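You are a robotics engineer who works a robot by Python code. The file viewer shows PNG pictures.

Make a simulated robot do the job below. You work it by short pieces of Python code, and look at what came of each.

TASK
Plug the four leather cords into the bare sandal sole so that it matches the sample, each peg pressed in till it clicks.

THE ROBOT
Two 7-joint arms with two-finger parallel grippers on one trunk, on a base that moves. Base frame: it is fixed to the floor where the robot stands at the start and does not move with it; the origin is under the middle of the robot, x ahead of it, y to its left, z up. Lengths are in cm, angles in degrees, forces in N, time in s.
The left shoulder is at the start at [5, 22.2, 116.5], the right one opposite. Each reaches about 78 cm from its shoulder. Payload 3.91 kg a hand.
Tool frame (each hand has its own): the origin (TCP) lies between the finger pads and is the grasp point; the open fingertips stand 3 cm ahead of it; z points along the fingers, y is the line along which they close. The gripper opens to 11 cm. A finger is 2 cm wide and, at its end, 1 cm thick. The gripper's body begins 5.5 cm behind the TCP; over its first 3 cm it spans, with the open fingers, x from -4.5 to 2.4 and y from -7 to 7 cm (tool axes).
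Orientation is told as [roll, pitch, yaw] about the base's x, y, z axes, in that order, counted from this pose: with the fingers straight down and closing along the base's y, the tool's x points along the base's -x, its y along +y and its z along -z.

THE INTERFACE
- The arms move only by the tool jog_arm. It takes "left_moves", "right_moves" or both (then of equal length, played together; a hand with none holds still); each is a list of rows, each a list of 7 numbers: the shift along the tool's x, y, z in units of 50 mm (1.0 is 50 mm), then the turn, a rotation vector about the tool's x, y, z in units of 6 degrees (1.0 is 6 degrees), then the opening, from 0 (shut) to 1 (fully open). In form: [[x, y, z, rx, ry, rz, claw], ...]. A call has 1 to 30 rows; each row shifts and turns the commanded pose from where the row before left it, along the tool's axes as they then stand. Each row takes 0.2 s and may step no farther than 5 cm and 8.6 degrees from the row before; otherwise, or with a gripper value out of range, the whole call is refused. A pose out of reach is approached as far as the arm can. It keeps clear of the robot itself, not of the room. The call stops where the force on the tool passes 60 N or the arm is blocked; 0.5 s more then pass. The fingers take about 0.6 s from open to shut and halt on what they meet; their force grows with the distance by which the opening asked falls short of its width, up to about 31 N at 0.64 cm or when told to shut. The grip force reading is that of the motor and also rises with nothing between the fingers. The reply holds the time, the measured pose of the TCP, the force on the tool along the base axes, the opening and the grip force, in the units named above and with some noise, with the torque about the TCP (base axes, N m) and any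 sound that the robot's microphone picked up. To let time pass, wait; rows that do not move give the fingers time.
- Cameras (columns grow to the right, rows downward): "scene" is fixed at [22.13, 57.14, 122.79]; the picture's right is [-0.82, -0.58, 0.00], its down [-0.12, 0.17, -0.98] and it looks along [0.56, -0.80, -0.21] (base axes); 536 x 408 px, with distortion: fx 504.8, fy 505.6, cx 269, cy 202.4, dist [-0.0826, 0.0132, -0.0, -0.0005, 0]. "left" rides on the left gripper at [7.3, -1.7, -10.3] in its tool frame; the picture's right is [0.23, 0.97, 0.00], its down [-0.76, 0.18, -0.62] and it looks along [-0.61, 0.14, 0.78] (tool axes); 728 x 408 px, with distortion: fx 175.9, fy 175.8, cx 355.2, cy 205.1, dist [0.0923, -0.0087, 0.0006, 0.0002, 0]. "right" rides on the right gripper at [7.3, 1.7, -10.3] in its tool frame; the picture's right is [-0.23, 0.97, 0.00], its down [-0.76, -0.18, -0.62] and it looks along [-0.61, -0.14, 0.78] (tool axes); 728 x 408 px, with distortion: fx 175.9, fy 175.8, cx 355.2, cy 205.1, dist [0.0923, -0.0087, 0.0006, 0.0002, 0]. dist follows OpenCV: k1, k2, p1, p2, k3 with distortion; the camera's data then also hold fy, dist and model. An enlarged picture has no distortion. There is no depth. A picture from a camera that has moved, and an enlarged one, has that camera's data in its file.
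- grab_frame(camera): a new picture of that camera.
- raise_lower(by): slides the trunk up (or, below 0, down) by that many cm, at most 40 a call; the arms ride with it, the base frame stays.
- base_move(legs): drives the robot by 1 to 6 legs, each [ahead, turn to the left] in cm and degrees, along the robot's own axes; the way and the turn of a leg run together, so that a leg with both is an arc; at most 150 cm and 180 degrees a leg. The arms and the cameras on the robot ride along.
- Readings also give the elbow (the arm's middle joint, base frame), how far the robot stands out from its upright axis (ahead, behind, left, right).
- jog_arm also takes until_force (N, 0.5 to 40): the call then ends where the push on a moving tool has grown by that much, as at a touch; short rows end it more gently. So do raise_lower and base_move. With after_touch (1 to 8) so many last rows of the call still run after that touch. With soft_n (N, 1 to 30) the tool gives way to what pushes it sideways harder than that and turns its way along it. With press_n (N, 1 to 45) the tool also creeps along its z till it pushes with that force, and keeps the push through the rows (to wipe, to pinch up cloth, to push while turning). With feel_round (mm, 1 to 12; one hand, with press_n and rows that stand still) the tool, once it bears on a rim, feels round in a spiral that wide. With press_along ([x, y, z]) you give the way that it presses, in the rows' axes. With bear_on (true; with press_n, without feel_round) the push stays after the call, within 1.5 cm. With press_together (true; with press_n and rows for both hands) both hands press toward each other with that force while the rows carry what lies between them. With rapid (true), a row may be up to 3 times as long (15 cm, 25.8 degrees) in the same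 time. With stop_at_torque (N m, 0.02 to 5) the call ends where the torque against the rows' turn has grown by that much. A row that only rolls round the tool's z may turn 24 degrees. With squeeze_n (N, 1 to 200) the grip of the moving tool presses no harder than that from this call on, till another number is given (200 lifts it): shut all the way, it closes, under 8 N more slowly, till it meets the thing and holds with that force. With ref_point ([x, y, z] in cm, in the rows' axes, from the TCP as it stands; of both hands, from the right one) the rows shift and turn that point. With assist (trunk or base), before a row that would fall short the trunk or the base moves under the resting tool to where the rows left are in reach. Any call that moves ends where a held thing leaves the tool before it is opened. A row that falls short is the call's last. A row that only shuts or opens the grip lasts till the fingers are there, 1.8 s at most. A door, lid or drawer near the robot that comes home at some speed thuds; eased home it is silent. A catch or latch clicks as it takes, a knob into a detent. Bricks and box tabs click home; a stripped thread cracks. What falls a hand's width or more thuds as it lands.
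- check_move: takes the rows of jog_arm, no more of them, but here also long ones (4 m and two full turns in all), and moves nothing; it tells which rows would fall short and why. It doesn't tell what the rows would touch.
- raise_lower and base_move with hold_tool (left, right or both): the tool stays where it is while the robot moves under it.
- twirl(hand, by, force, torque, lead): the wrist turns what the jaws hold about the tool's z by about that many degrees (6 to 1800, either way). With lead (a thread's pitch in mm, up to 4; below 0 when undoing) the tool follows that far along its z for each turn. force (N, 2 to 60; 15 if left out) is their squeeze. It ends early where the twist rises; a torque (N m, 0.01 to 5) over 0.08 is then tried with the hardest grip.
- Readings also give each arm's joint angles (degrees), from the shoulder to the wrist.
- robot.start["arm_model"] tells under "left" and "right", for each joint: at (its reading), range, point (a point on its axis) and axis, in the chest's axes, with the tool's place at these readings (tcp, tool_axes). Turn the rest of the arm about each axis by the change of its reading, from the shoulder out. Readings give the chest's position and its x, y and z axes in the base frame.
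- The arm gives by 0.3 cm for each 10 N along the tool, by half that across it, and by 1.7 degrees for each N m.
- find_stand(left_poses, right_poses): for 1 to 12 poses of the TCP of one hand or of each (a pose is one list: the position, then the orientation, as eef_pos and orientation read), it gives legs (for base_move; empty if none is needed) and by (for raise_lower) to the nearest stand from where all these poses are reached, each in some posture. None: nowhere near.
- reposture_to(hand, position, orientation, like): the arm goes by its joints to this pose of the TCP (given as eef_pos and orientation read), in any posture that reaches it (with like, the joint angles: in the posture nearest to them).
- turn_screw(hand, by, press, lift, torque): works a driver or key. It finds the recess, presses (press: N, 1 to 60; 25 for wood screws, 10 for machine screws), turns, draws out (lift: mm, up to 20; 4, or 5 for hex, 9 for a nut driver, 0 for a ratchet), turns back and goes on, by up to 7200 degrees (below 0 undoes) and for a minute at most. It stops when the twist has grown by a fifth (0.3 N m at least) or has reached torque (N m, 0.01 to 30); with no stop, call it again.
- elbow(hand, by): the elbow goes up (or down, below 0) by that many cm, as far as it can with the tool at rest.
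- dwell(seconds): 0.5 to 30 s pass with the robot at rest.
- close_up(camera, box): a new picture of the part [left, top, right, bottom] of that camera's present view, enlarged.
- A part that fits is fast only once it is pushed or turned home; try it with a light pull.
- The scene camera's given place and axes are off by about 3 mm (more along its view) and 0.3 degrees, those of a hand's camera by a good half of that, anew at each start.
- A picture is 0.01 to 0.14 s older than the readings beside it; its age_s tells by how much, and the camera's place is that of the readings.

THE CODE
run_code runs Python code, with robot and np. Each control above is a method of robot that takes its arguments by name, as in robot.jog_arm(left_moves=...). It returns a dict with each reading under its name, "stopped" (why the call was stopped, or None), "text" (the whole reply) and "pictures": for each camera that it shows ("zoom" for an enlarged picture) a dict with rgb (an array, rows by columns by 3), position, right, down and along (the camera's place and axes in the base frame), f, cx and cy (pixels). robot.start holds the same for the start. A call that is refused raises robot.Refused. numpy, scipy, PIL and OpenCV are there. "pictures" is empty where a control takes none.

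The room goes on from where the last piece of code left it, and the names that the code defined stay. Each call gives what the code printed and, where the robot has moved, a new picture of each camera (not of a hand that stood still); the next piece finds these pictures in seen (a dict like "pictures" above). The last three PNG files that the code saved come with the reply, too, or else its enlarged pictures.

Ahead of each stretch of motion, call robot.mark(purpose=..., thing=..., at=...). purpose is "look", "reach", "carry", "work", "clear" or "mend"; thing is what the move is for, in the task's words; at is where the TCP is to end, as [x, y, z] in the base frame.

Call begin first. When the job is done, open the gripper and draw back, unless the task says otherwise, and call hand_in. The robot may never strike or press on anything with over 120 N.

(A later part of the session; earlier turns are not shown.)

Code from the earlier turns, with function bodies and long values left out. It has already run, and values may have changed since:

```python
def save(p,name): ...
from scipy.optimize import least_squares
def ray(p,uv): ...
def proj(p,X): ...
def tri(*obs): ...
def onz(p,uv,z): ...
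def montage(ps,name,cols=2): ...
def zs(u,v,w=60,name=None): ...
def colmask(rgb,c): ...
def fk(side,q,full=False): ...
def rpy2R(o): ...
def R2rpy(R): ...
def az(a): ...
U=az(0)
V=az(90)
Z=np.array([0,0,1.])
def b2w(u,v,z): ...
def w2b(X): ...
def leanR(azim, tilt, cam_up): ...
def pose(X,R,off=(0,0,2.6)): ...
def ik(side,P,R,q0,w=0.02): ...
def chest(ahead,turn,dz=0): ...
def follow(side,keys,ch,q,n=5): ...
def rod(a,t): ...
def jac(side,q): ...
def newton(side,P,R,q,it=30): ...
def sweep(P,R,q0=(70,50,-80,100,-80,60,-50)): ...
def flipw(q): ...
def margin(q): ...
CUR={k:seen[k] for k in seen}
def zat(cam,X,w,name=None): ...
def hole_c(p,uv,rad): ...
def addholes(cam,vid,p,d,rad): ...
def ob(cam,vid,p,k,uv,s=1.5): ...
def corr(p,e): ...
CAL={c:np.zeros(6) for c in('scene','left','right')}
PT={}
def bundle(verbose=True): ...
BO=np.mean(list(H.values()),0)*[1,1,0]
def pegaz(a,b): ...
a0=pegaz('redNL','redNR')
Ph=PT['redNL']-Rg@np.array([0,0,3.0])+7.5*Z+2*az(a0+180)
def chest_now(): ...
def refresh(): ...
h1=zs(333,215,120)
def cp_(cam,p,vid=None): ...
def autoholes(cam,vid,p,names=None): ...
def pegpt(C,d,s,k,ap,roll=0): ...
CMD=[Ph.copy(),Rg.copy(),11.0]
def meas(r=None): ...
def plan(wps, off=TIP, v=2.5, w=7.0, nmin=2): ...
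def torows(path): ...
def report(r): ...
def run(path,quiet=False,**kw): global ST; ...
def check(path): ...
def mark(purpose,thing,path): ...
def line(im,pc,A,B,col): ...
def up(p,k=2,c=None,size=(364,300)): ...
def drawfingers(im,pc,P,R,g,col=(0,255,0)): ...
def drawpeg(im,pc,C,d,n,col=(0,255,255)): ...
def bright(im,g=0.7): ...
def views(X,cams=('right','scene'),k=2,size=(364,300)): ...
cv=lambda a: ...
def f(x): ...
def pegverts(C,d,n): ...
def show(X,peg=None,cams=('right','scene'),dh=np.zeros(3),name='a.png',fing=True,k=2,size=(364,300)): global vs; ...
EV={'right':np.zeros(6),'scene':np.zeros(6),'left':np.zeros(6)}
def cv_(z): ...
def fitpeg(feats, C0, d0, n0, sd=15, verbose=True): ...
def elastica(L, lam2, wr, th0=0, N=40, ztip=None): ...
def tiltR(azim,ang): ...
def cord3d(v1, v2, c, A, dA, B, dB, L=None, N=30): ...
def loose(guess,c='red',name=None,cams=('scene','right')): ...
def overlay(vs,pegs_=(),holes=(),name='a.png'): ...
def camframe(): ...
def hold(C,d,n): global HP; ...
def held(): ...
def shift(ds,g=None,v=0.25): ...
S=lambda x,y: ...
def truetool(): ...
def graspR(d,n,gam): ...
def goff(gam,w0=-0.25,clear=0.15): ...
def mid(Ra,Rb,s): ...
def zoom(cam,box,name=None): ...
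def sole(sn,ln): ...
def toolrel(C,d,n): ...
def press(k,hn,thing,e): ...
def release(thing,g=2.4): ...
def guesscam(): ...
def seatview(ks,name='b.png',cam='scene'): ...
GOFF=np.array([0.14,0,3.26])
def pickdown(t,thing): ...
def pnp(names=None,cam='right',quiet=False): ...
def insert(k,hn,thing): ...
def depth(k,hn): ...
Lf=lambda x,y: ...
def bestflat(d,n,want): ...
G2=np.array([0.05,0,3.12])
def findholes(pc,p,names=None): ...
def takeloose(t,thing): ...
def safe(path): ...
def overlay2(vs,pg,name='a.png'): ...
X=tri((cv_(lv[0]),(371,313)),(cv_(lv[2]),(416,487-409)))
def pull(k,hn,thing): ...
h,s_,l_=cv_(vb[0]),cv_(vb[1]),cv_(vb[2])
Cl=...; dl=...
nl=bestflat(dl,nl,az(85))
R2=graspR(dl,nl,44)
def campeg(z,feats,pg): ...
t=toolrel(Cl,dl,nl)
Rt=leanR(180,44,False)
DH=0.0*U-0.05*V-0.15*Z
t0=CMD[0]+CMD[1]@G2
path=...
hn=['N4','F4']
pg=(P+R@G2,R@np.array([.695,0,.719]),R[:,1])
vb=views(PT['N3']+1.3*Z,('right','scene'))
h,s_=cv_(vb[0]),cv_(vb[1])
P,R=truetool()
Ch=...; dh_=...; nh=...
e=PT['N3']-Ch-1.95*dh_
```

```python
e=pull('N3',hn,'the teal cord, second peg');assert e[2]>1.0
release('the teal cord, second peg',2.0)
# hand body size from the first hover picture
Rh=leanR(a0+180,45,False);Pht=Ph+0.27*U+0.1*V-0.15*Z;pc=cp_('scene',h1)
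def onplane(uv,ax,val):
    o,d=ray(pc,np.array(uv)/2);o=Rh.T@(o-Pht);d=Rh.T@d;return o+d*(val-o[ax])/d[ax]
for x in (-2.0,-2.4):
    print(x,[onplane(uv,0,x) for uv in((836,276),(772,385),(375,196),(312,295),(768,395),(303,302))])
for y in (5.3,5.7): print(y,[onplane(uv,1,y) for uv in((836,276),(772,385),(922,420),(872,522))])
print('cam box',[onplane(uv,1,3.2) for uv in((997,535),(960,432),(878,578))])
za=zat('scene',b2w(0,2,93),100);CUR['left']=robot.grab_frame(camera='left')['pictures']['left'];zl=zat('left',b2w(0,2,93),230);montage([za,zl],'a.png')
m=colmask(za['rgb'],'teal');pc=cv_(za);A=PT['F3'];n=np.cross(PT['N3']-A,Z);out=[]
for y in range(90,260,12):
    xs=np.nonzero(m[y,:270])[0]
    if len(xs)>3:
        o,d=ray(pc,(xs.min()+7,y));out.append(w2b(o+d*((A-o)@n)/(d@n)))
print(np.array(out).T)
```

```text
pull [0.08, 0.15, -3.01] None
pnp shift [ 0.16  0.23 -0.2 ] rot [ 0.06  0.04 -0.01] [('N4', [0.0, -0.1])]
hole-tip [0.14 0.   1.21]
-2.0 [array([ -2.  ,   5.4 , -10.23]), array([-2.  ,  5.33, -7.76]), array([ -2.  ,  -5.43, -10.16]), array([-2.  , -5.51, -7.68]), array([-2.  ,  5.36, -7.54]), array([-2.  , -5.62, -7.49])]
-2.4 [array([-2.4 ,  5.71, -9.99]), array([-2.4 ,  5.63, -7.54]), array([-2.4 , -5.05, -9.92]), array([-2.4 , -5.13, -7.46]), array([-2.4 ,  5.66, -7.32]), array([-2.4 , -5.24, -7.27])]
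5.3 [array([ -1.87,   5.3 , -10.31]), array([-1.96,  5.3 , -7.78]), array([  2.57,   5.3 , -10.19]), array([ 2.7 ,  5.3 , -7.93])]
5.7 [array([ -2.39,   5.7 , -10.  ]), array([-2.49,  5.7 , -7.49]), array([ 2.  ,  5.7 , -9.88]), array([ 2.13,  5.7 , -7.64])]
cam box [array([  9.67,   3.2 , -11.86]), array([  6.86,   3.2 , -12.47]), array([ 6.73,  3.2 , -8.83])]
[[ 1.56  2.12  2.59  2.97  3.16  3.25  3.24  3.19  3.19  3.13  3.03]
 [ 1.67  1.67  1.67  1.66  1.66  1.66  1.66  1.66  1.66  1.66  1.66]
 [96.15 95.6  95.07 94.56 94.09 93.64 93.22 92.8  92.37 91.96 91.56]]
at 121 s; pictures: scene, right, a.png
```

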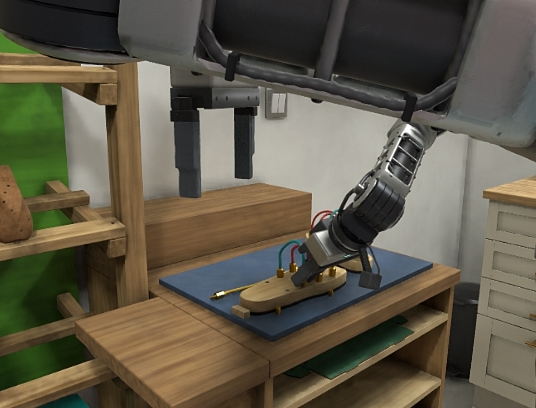

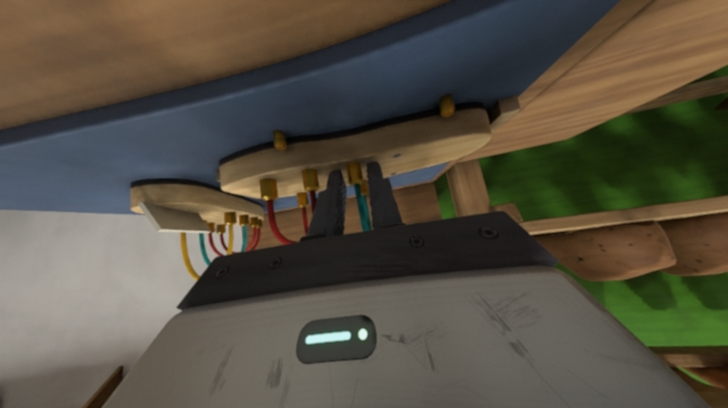

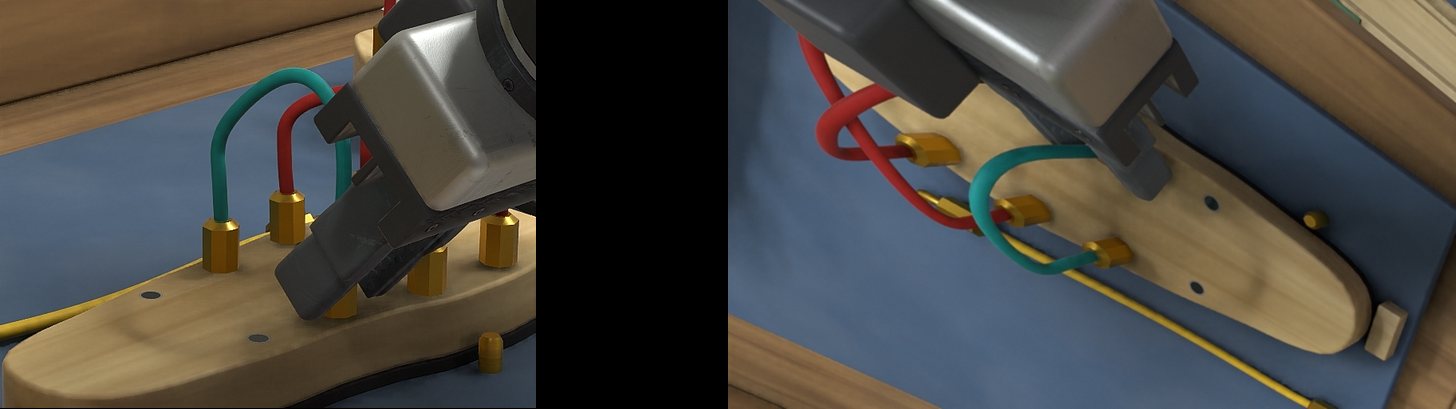

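```python
def archpts(a,b,top):
    A=PT[a];B=PT[b];t=np.linspace(0,np.pi,25);hw=np.linalg.norm(B-A)/2;zc=top-hw
    arc=[(A+B)/2*[1,1,0]+(A-B)/2*1.04*np.cos(s)+Z*(zc+hw*np.sin(s)**.8) for s in t]
    return np.array(arc+[P*[1,1,0]+Z*z for P in(A,B) for z in np.arange(90,zc,.4)])
ARCH=[archpts('F2','N1',96.0),archpts('F1','N2',96.5),archpts('F3','N3',96.8)]
BOX=[((0.1,0,-7.9),(2.3,5.5,2.4)),((8.1,1.8,-10.7),(1.8,1.8,2.0)),((-3.3,0,-8.5),(1.3,1.5,2.2)),((0,0,-13),(3.8,3.8,3))]
def clear(path):
    Q=np.vstack(ARCH);out=[]
    for p,R,g in path:
        L=(Q-p)@R;g=max(g,1.2)
        bx=BOX+[((0,s*(g/2+.75),-2.5),(1,.75,3)) for s in(1,-1)]+[((0,s*(g/2+.5),1.7),(1,.5,1.3)) for s in(1,-1)]
        out.append(min(np.linalg.norm(np.maximum(np.abs(L-c)-h,0),axis=1).min() for c,h in bx)-0.25)
    print('clearance',np.round(out,1).tolist());return min(out)
a3=pegaz('yelL','yelR');Cp=PT['yelL'];Rg=leanR(a3+187,45,False);DH=0.2*U+0.0*V-0.15*Z;print(a3,w2b(Cp))
clear([(Cp-Rg@GOFF,Rg,2.3)])
t0=CMD[0]+CMD[1]@GOFF;Ra=leanR(180,31,False)
path=plan([(t0+2.5*az(180)+1.3*Z,Ra,2.0),(b2w(-4.2,6.5,96),mid(Ra,Rg,.15),2.6),(b2w(2,10.5,97.5),mid(Ra,Rg,.6),2.6),(Cp-DH+7.5*Z-0.5*V-0.5*U,mid(Ra,Rg,.97),2.6),(Cp-DH+2.2*Z-0.2*V,Rg,2.6)],off=GOFF,v=1.8)
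assert clear(path)>0.2
safe(path);mark('reach','the yellow cord, left peg',path);r=run(path)
sole(['F4','N4'],['F4','N4'])
guesscam()
vb=views(Cp,('right','scene','left'))+[zat('scene',b2w(2,2,92),110)];overlay2(vb,(Cp,az(a3),U))
```

```text
90.00709678224112 [ 7.67 12.23 87.51]
clearance [-0.0]
clearance [0.7, 1.4, 1.4, 0.9, 1.8, 2.8, 3.3, 3.7, 3.9, 4.3, 4.8, 5.3, 4.5, 3.1, 2.4, 1.7, 2.1, 2.6, 2.2, 0.9, 0.4]
t: 125.9 | right_ft_force: [0.9, -0.1, 0.1] | right_moment: [-0.01, 0.01, -0.03] | right_gripper_width: 2.74 | right_grasp_force: 0.1 | right_joint angles: [73.5, 50.6, -97.1, 72.0, 134.2, -47.0, -77.6] | right joints allow a turn about the tool's z of: [260.0, -100.0]
tip(bench) [ 7.47 11.91 90.16] off cmd [-0.   -0.04  0.01] [0.13 0.34 0.05] chest z 122.65 stopped None
sole moved [ 0.19 -0.14 -0.24] [('sN4', [-0.0, -0.1]), ('lF4', [0.0, -0.1]), ('lN4', [-0.0, 0.0])]
at 126 s; pictures: scene, right, a.png
```

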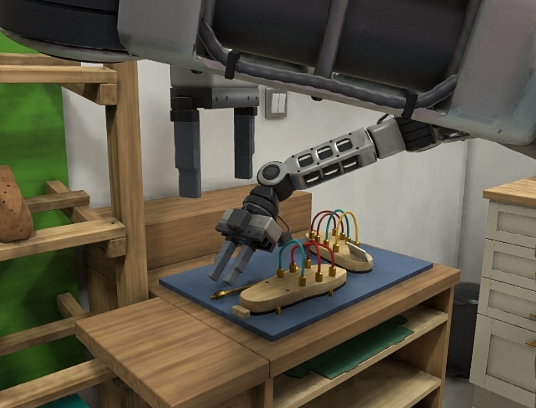

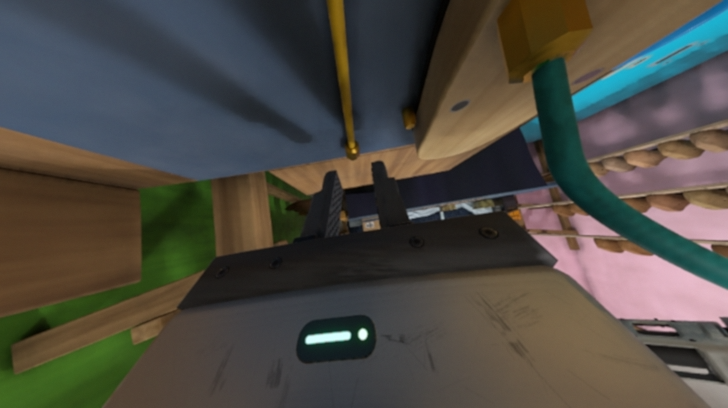

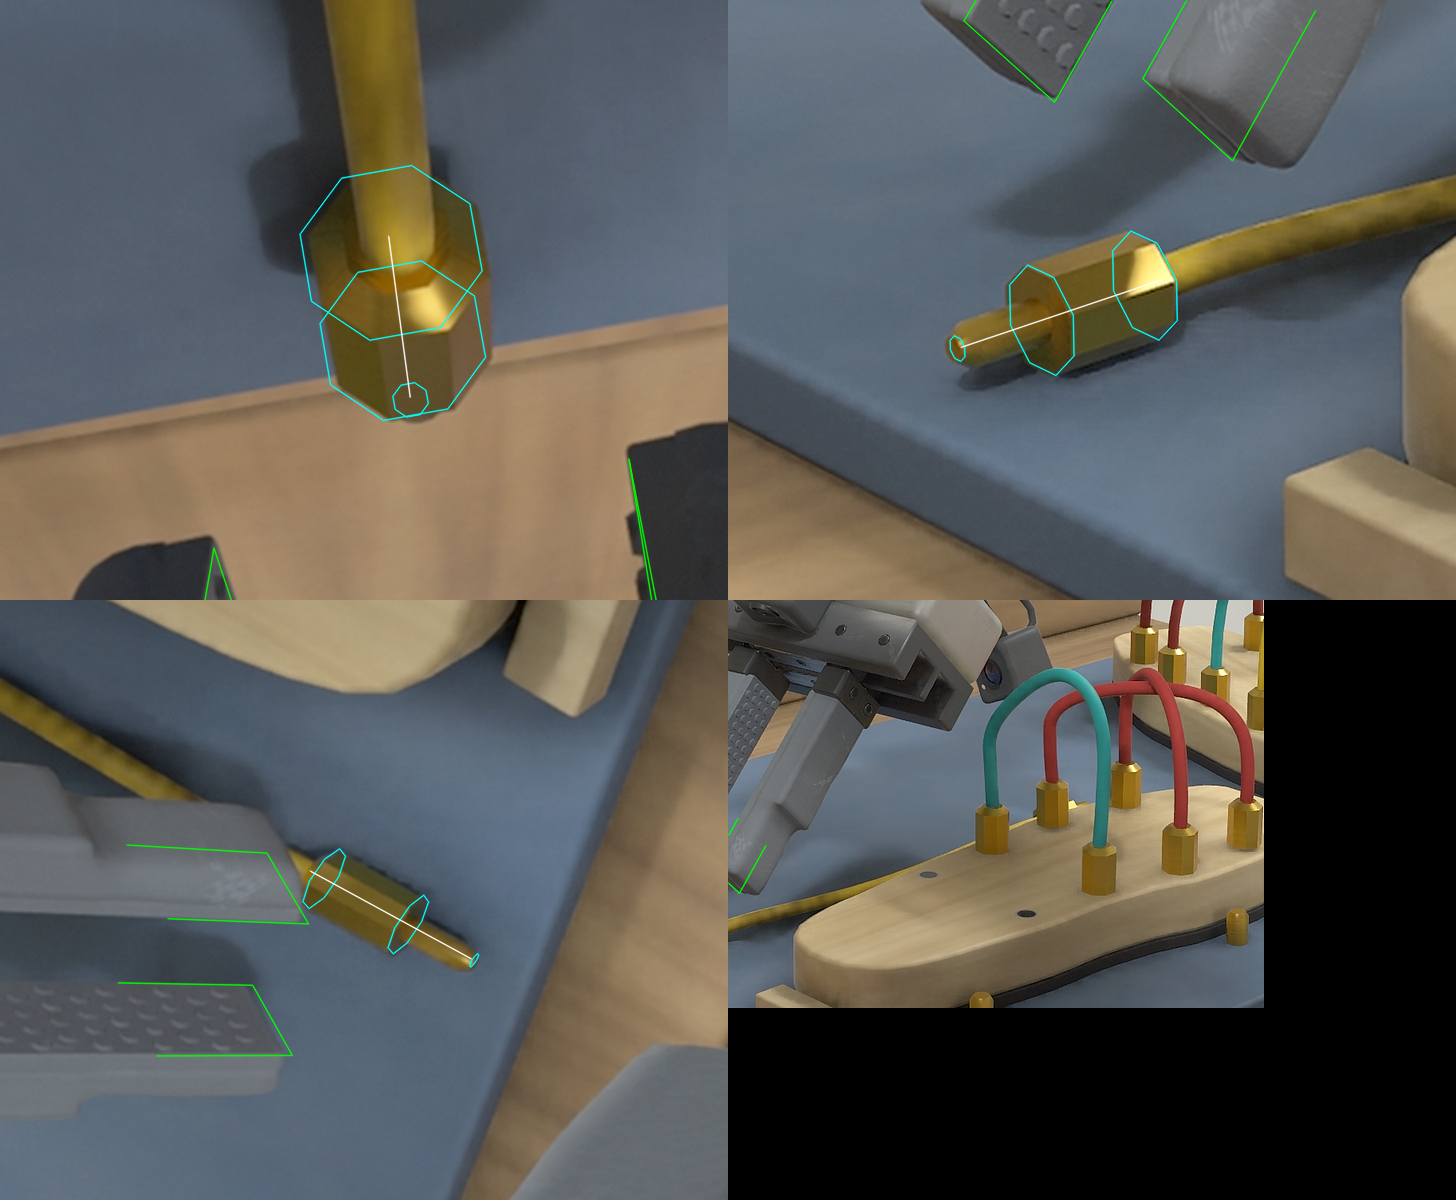

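```python
t=toolrel(Cp-0.05*U,az(a3),U)
t0=CMD[0]+CMD[1]@t;Rg=leanR(a3+189,45,False)
path=plan([(t0+0.7*Z,Rg,2.3),(t0+0.02*Z,Rg,2.3)],off=GOFF,v=0.4);clear([(p+DH,R,g) for p,R,g in path])
mark('reach','the yellow cord, left peg',path);r=run(path,until_force=4.0)
guesscam();vb=views(Cp,('right','scene','left'))+[zat('scene',b2w(2,2,92),110)]
P,R=truetool();pg=(P+R@GOFF,R@np.array([-.707,0,.707]),R[:,1]);overlay2(vb,pg)
```

```text
peg in tool [1.7  0.04 4.92] dir [-0.7  -0.12  0.7 ] flat [ 0.08 -0.99 -0.09] | true-cmd [ 0.22  0.14 -0.08] [0.06 0.35 0.18]
clearance [0.4, 0.3, 0.2, 0.2, 0.3, 0.2, 0.2]
t: 127.6 | right_ft_force: [0.8, 0.7, 2.0] | right_moment: [0.06, -0.01, 0.0] | right_gripper_width: 2.41 | right_grasp_force: 0.0 | right_joint angles: [71.2, 48.0, -97.7, 67.7, 136.9, -47.5, -83.4] | right joints allow a turn about the tool's z of: [270.0, -90.0]
tip(bench) [ 7.23 12.05 88.01] off cmd [-0.17  0.08  0.12] [0.11 0.14 0.23] chest z 122.62 stopped None
at 128 s; pictures: scene, right, a.png
```

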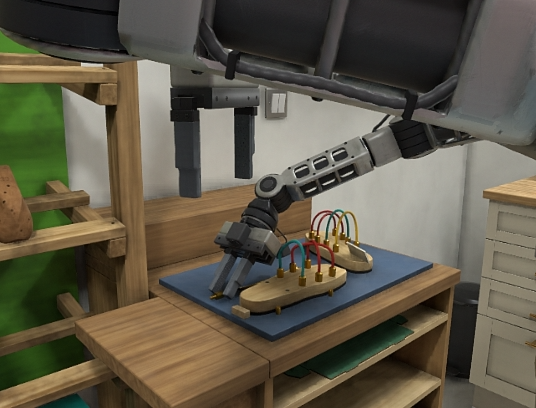

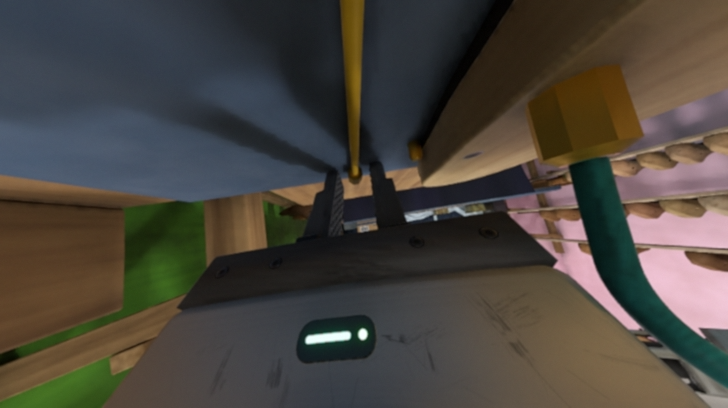

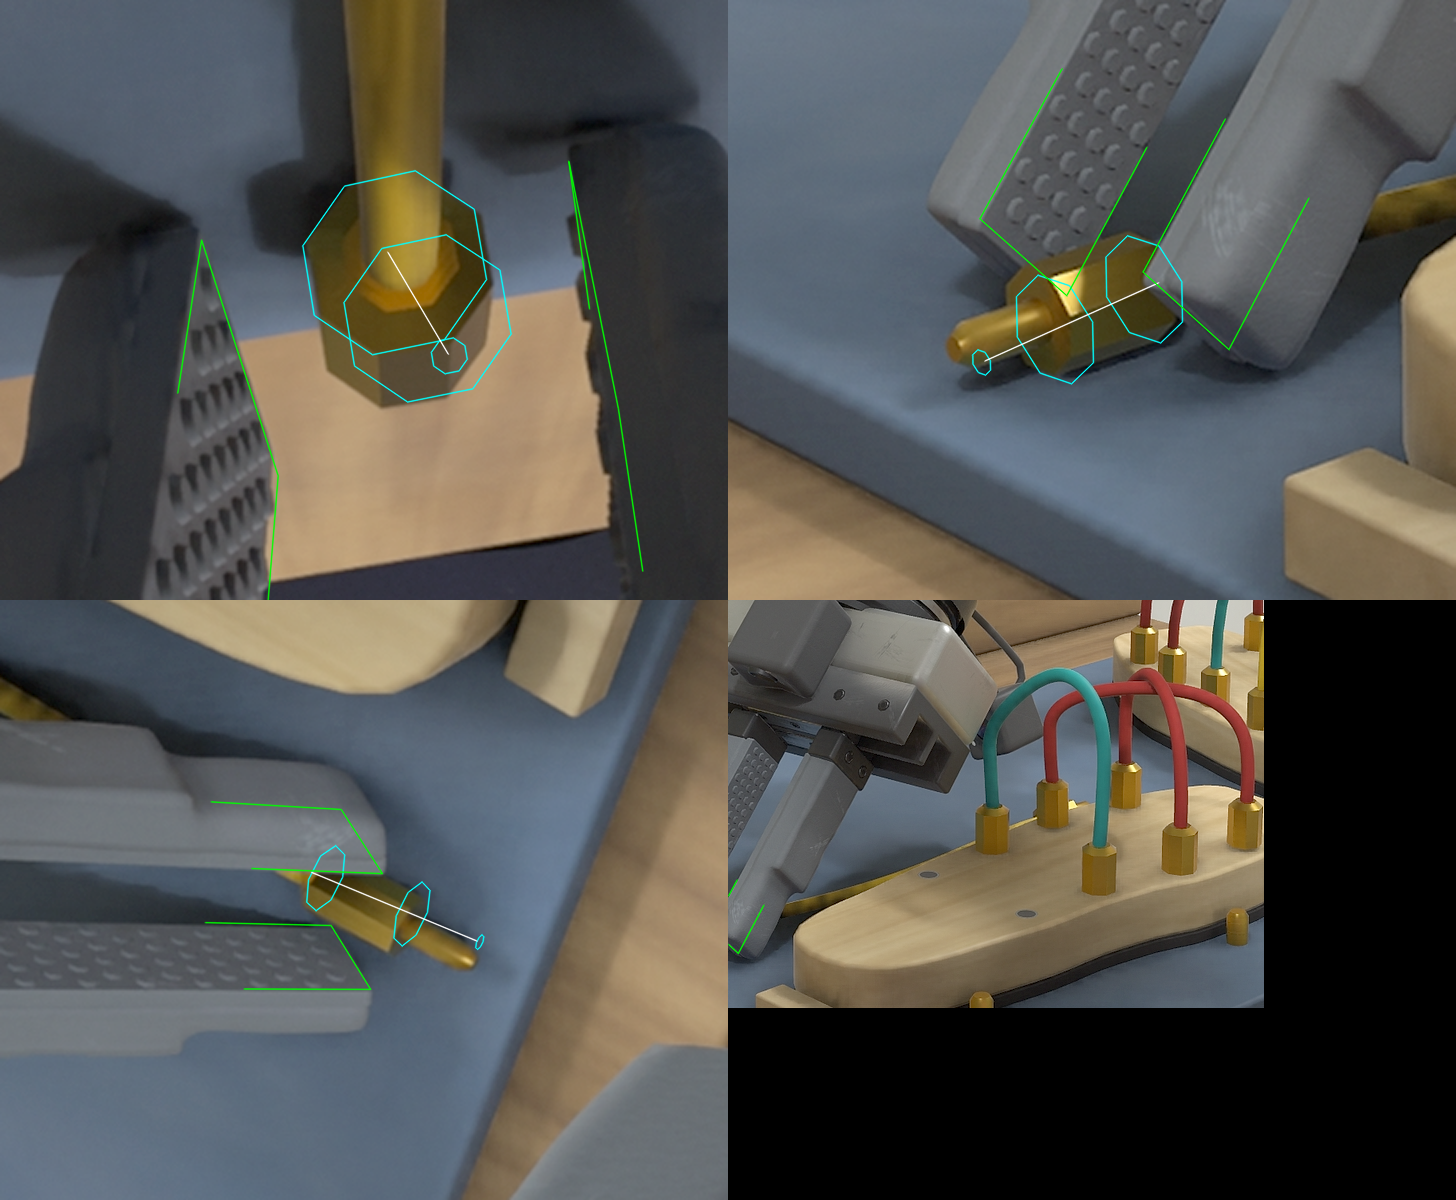

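```python
path=[(CMD[0],CMD[1],1.6),(CMD[0],CMD[1],0)];mark('reach','the yellow cord, left peg',path);r=run(path)
guesscam();vb=views(Cp,('right','scene'))
P,R=truetool();pg=(P+R@GOFF,R@np.array([-.707,0,.707]),R[:,1]);overlay(vb,[pg])
t0=CMD[0]+CMD[1]@GOFF;DH=0.45*U-0.05*V-0.3*Z
wp=[(t0+2.5*Z+0.3*U,leanR(98,-38,True),0),(b2w(8,12.3,95),leanR(90,-10,True),0),(b2w(8,12.3,101.5),leanR(68,17,True),0),(b2w(5.5,11,102),leanR(28,25,True),0),(b2w(1.8,7.2,101),leanR(-5,28,True),0)]
for la_ in (-5,-10,-15):
    Rt=leanR(la_,45,True)
    wp2=[(b2w(2,5.8,96.5),leanR(la_,37,True),0),(PT['F4']-DH+2.55*Z,Rt,0),(PT['F4']-DH+0.2*Z,Rt,0)]
    path=plan(wp+wp2,off=GOFF,v=1.8,w=6);print(la_,end=' ');check(path)
clear([(p+DH,R,g) for p,R,g in path])
```

```text
t: 128.6 | right_ft_force: [-0.2, 0.3, 2.9] | right_mean force: [0.26, 0.33, 2.68] | right_moment: [0.03, 0.01, -0.02] | right_gripper_width: 1.1 | right_grasp_force: 30.9 | right_joint angles: [71.0, 48.1, -97.4, 67.6, 137.1, -47.4, -83.7] | right joints allow a turn about the tool's z of: [270.0, -90.0]
tip(bench) [ 7.32 12.02 87.85] off cmd [-0.11  0.03 -0.05] [ 0.3  -0.08  0.02] chest z 122.62 stopped None
-5 right hand would fall short: row 16 (row 16: the arm is stretched; short by 0.4 cm and 0.0 degrees; the last pose is in reach with the trunk moved by -5.0 cm; with assist the robot looks for a place from which the rows are in reach)
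-10 every row is in reach
-15 every row is in reach
clearance [0.7, 1.9, 3.4, 4.6, 6.0, 7.3, 8.9, 10.3, 10.7, 11.2, 11.7, 12.2, 12.4, 12.5, 12.2, 11.8, 11.4, 10.9, 10.4, 9.9, 9.2, 8.3, 7.4, 6.4, 5.5, 4.4, 2.8, 2.0, 1.5, 1.0, 1.0, 1.0]
at 129 s; pictures: scene, right, a.png
```

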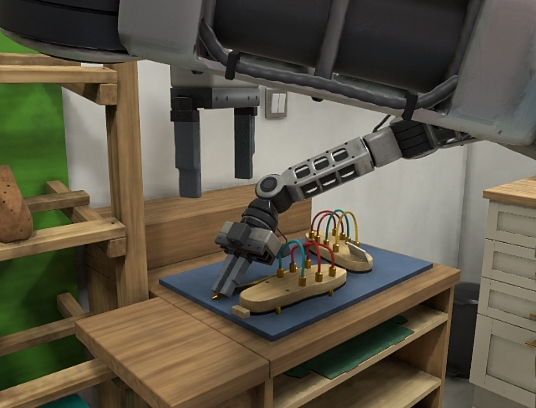

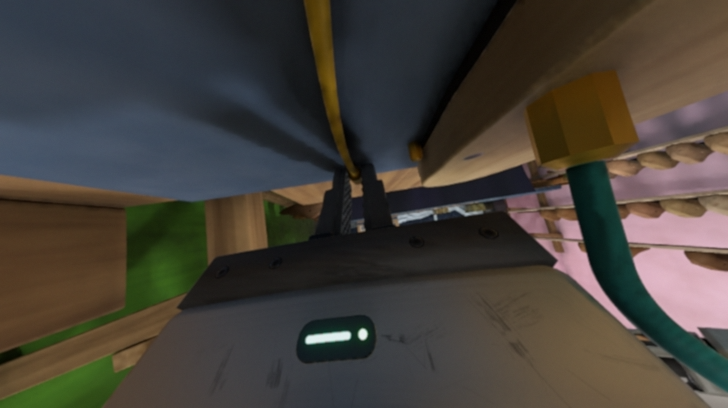

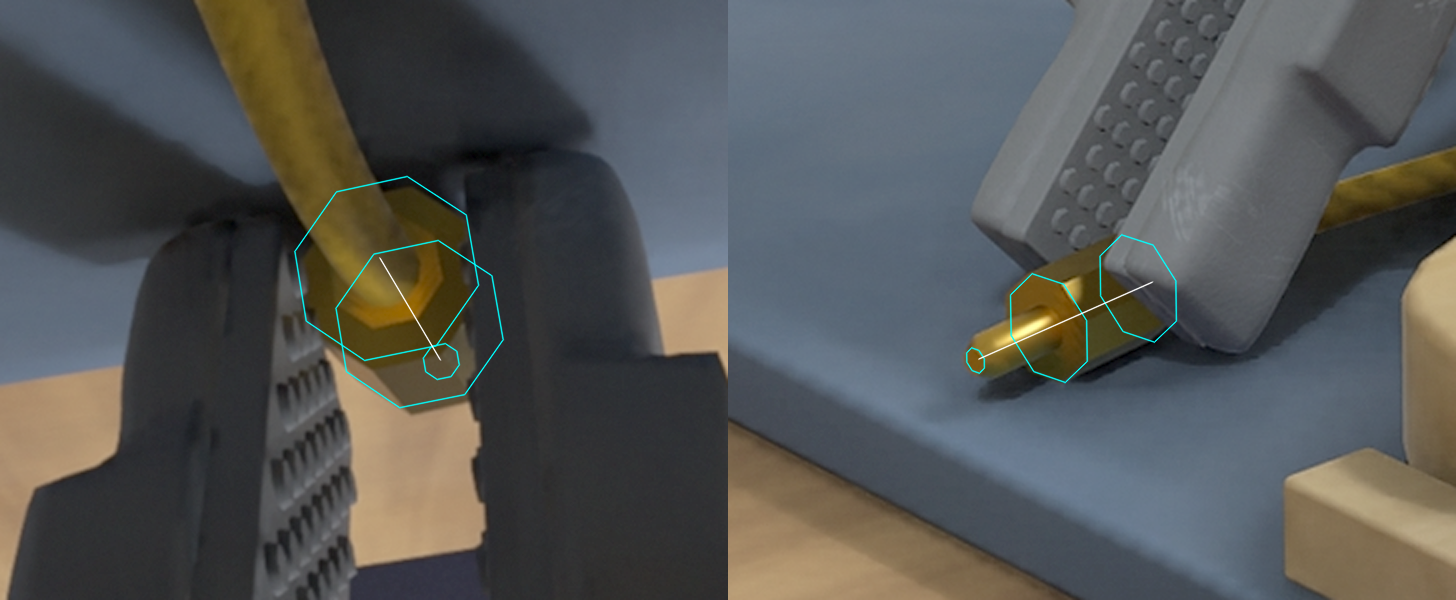

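```python
Rt=leanR(-15,45,True)
wp2=[(b2w(2.3,5.6,96.5),leanR(-13,37,True),0),(PT['F4']-DH+2.6*Z,Rt,0)]
path=plan(wp+wp2,off=GOFF,v=1.85,w=6.5);print(len(path));assert len(path)<=30
safe(path);mark('carry','the yellow cord, first peg',path);r=run(path)
sole(['F4','N4'],['F4','N4'])
hn=['N4'];print(pnp(hn))
P,R=truetool();pg=(P+R@GOFF,R@np.array([-.707,0,.707]),R[:,1])
vb=views(PT['F4']+1.3*Z,('right','scene','left'))+[zat('scene',b2w(-2,3,91),120)];overlay(vb,[pg],['F4'])
```

```text
29
t: 134.8 | right_ft_force: [-0.3, -1.1, -0.4] | right_moment: [-0.02, -0.05, 0.01] | right_gripper_width: 1.1 | right_grasp_force: 30.7 | right_joint angles: [81.6, 26.7, -114.8, 32.3, 140.1, -103.2, 40.1] | right joints allow a turn about the tool's z of: [130.0, -210.0]
tip(bench) [ 2.54  5.22 92.45] off cmd [-0.02 -0.02 -0.07] [ 0.  -0.   0.1] chest z 122.6 stopped None
sole moved [ 0.18 -0.14 -0.18] [('sN4', [0.3, -0.1]), ('lF4', [-0.3, 0.6]), ('lN4', [0.4, -0.2])]
pnp shift [ 0.22  0.12 -0.07] rot [0. 0. 0.] []
0
at 135 s; pictures: scene, right, a.png
```

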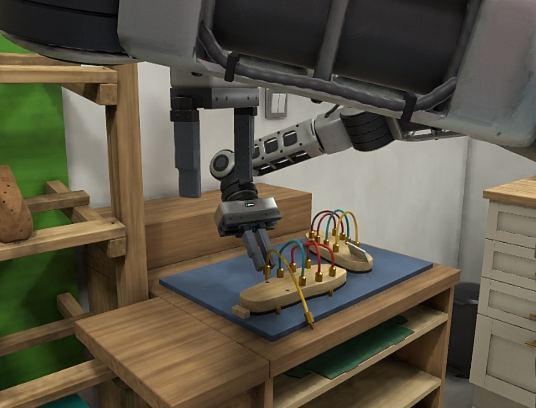

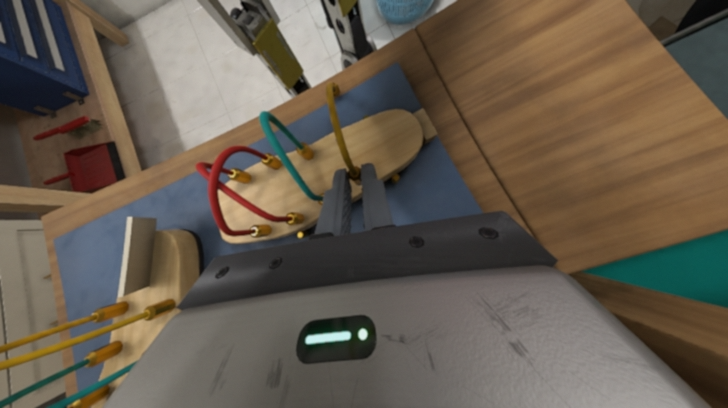

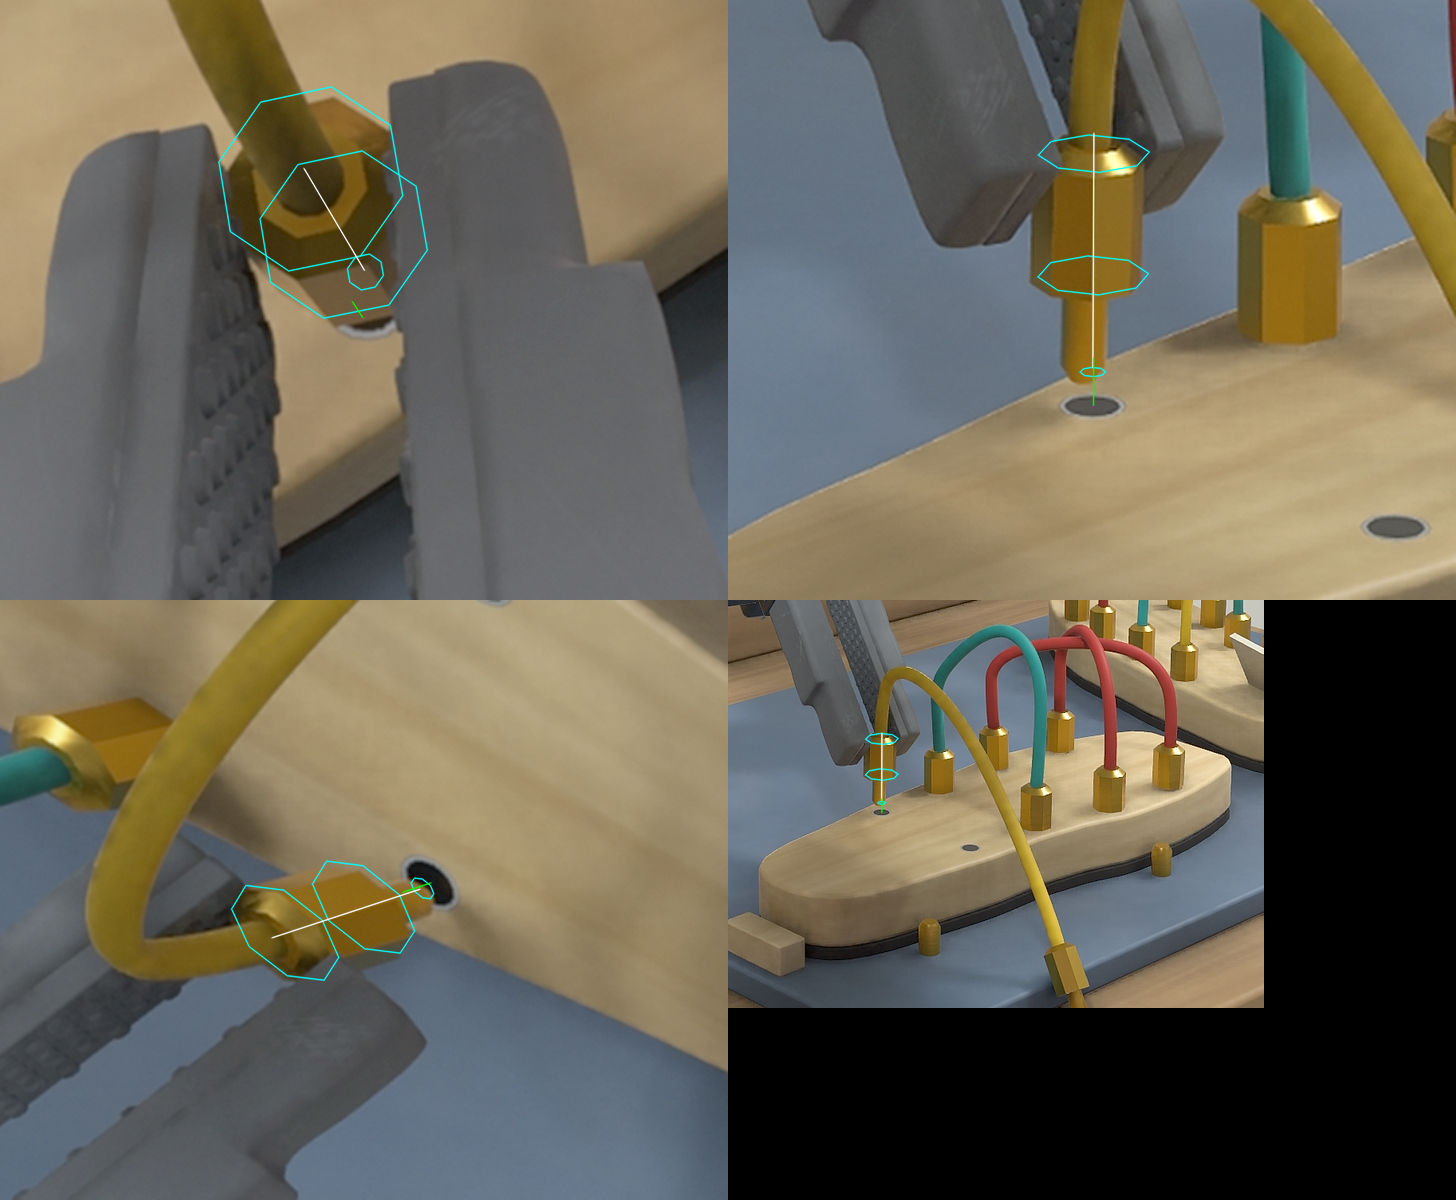

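```python
def camring(z,k,pts):
    e0=EV['right'].copy()
    def f(e):
        pc=corr(z,CAL['right']+e)
        return np.r_[[(np.linalg.norm(onz(pc,p,PT[k][2])-PT[k])-RO)/0.01 for p in pts],(e-e0)/[.2,.2,.2,.15,.15,.15]]
    s=least_squares(f,e0);EV['right']=s.x;print('cam shift',w2b(BO+np.column_stack([z['right'],z['down'],z['along']])@s.x[:3]),s.fun[:-6].round(1))
s_=cv_(vb[1]);RO=np.linalg.norm(onz(s_,S(1060.5,406),89.54)-onz(s_,S(1126,406),89.54))/2;print('ring radius',RO)
camring(vb[0],'F4',[(338,328),(352,337),(368,340),(384,336),(396,326)])
h,l_=cv_(vb[0]),cv_(vb[2]);P,R=truetool()
Ch,dh_,nh=fitpeg([(h,'r',(337,95)),(h,'r',(298,276)),(h,'r',(240,238)),(h,'r',(369,264)),(h,'f',(333,324)),(s_,1.95,S(1083,379)),(s_,'a',S(1084.5,315)),(s_,'f',S(1075,298)),(s_,'f',S(1117,297)),(s_,'r',S(1076,178)),(s_,'r',S(1118,177)),(l_,1.95,Lf(424,898))],P+R@GOFF,pg[1],pg[2])
toolrel(Ch,dh_,nh);hold(Ch,dh_,nh);e=PT['F4']-Ch-1.95*dh_;print('hole-tip',w2b(BO+e))
overlay(vb[:3],[(Ch,dh_,nh)],['F4'])
```

```text
ring radius 0.38600105600424484
cam shift [ 0.38  0.01 -0.07] [-1.   0.1  1.   0.6 -1.3]
peg centre [ 2.74  5.4  91.86] tip [ 2.76  5.42 89.91] dir [ 0.01  0.01 -1.  ] azim 38.7 from vertical 0.9 roll 12.2 res [14.  1. -1.  0.  2. -4. -0.  2.  0. -0. -2. -1. -3.  0.  9.  3.  6. -2. 10.  1.  7. -3.  0. -0.]
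peg in tool [0.01 0.08 3.34] dir [-0.71  0.01  0.7 ] flat [-0.04  1.   -0.05] | true-cmd [ 0.41  0.02 -0.43] [ 0.04 -0.13  0.07]
hole-tip [-0.05 -0.16 -0.37]
at 135 s; pictures: a.png
```

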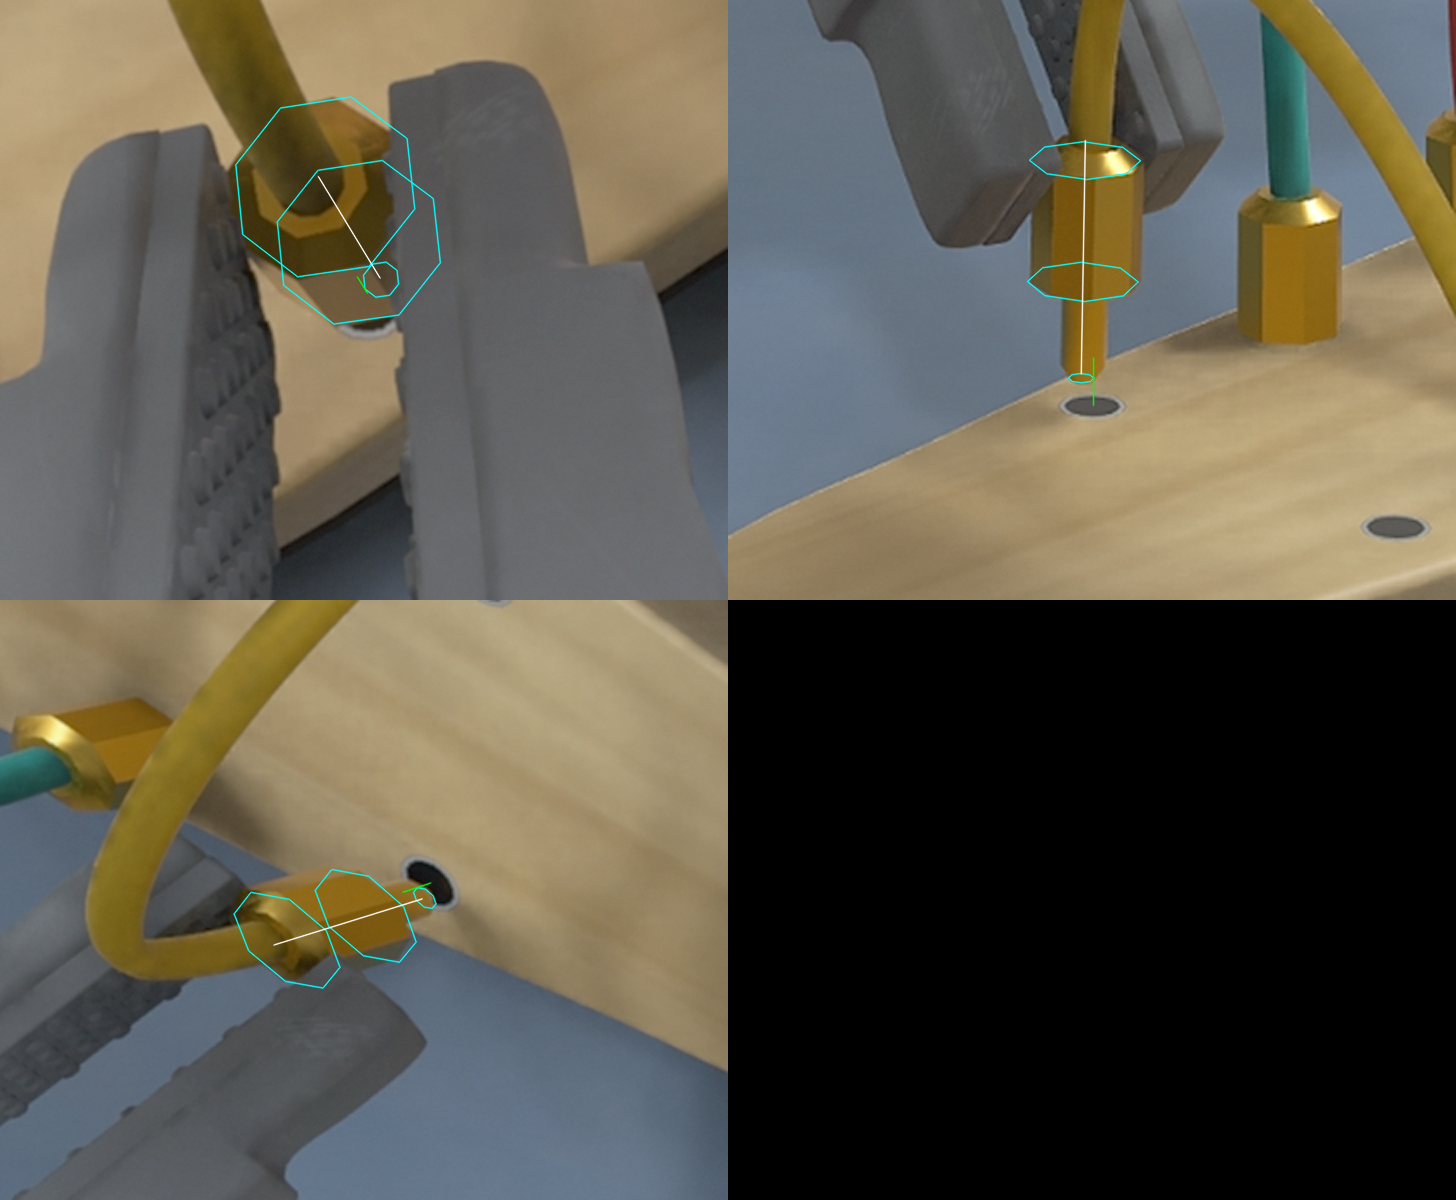

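```python
def press2(k,thing,e):
    path=shift([e*[1,1,0.3],e-0.5*Z],v=0.2);mark('work',thing,path);r=run(path,until_force=7.0)
    if r['stopped'] or r['right_ft_force'][2]>5: return False
    path=shift([-1.2*Z],v=0.14);mark('work',thing,path);r=run(path,until_force=28.0)
    return 'heard' in r
e=-0.05*U-0.13*V-0.37*Z
ok=press2('F4','the yellow cord, first peg',e);print(ok)
lv=loose(b2w(-3,5,90),name='a.png',cams=('scene','right','left'));seatview(['F4','N3','F3'])
```

```text
t: 136.4 | right_ft_force: [0.4, 2.9, 3.0] | right_moment: [0.1, -0.01, -0.02] | right_gripper_width: 1.1 | right_grasp_force: 31.1 | right_joint angles: [80.5, 26.5, -114.4, 31.2, 139.9, -103.0, 39.1] | right joints allow a turn about the tool's z of: [140.0, -210.0]
tip(bench) [ 2.4   5.13 91.68] off cmd [-0.09  0.02  0.03] [ 0.3  -0.03  0.02] chest z 122.6 stopped None
t: 138.8 | right_ft_force: [0.1, 1.1, 8.4] | right_moment: [0.15, 0.14, -0.03] | right_gripper_width: 1.1 | right_grasp_force: 31.0 | right_joint angles: [78.6, 24.5, -113.9, 26.9, 139.6, -104.1, 37.3] | right joints allow a turn about the tool's z of: [140.0, -210.0] | heard: snap
tip(bench) [ 2.5   5.15 90.89] off cmd [0.01 0.02 0.43] [ 0.47 -0.01  0.07] chest z 122.66 stopped None
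True
at 139 s; pictures: scene, right, a.png, b.png
```

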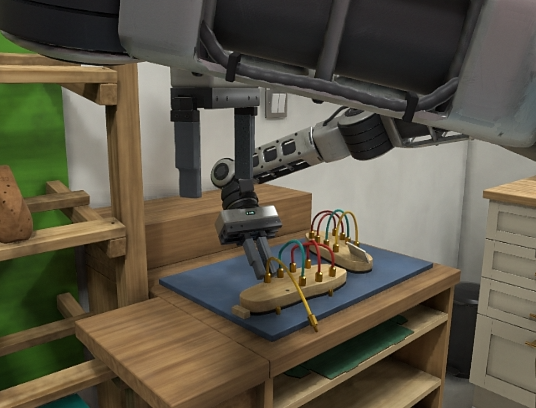

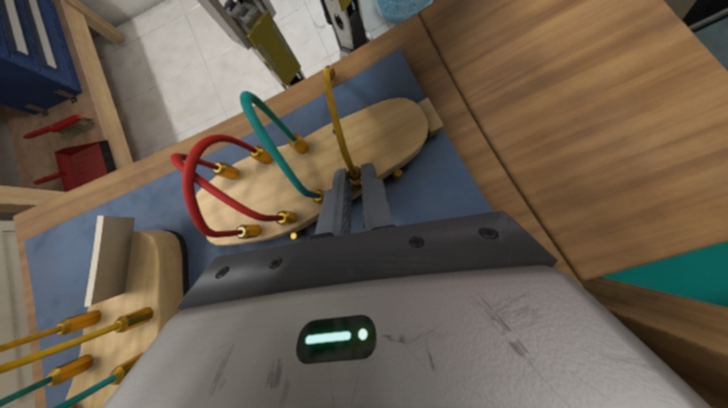

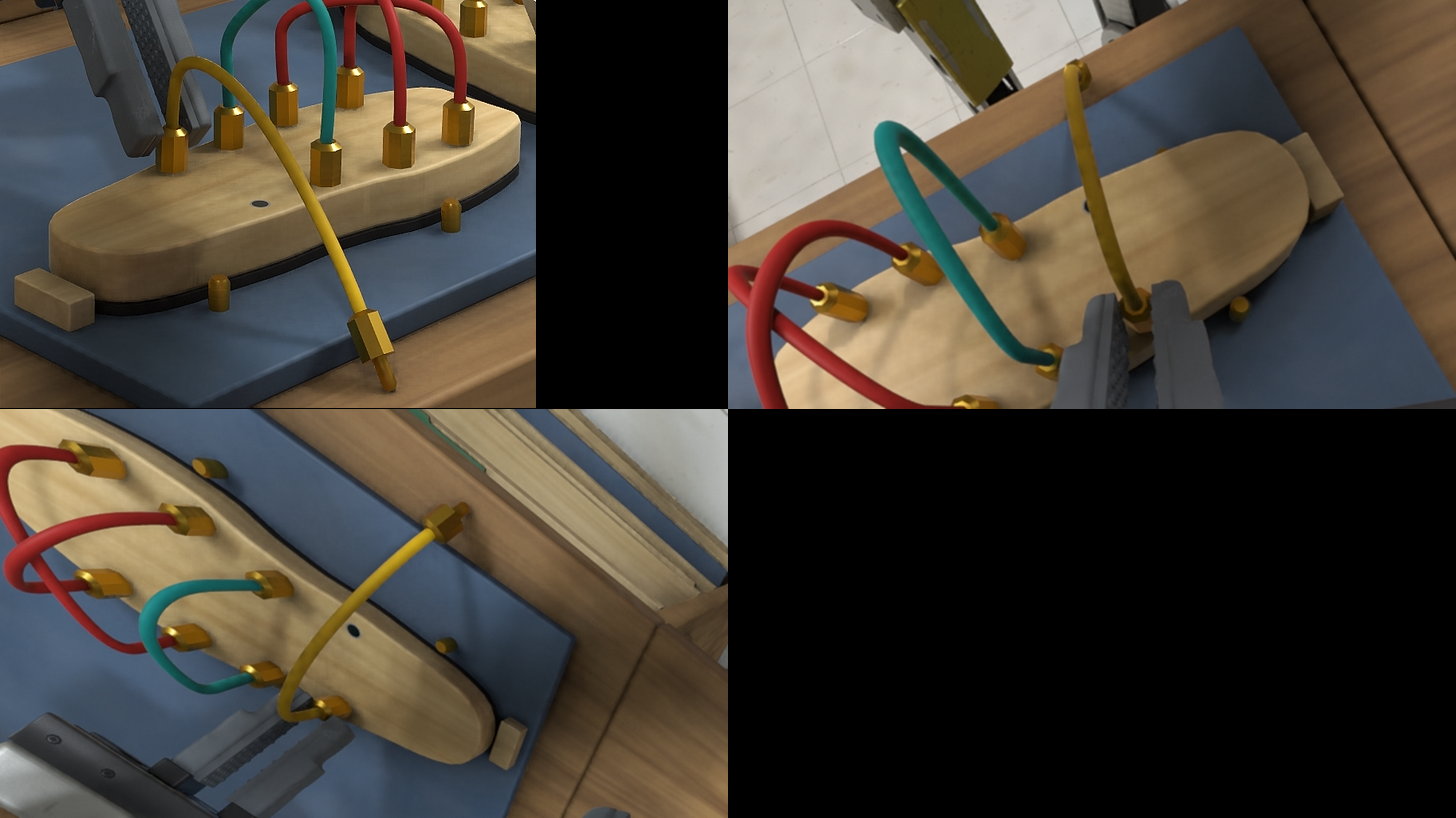

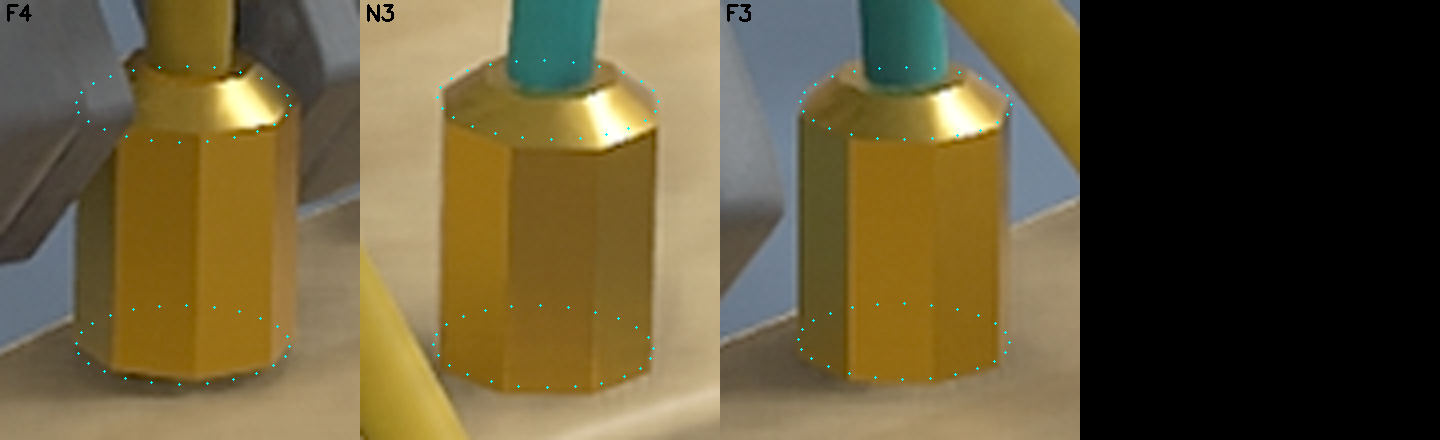

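```python
path=shift([-0.4*Z],v=0.2);mark('work','the yellow cord, first peg',path);r=run(path,until_force=14.0)
seatview(['F4','N1','F2','F1'])
X=tri((cv_(lv[0]),(371,336)),(cv_(lv[2]),(443,524-409)));print(w2b(X[0]),X[1])
```

```text
t: 139.7 | right_ft_force: [1.1, 1.0, 15.4] | right_moment: [0.17, 0.22, -0.01] | right_gripper_width: 1.1 | right_grasp_force: 31.3 | right_joint angles: [78.2, 23.8, -113.8, 25.3, 139.5, -104.8, 36.7] | right joints allow a turn about the tool's z of: [140.0, -210.0]
tip(bench) [ 2.44  5.21 90.8 ] off cmd [-0.03  0.08  0.74] [ 0.49  0.2  -0.05] chest z 122.68 stopped None
[-9.92  7.26 87.3 ] [0.04 0.04]
at 140 s; pictures: scene, b.png
```

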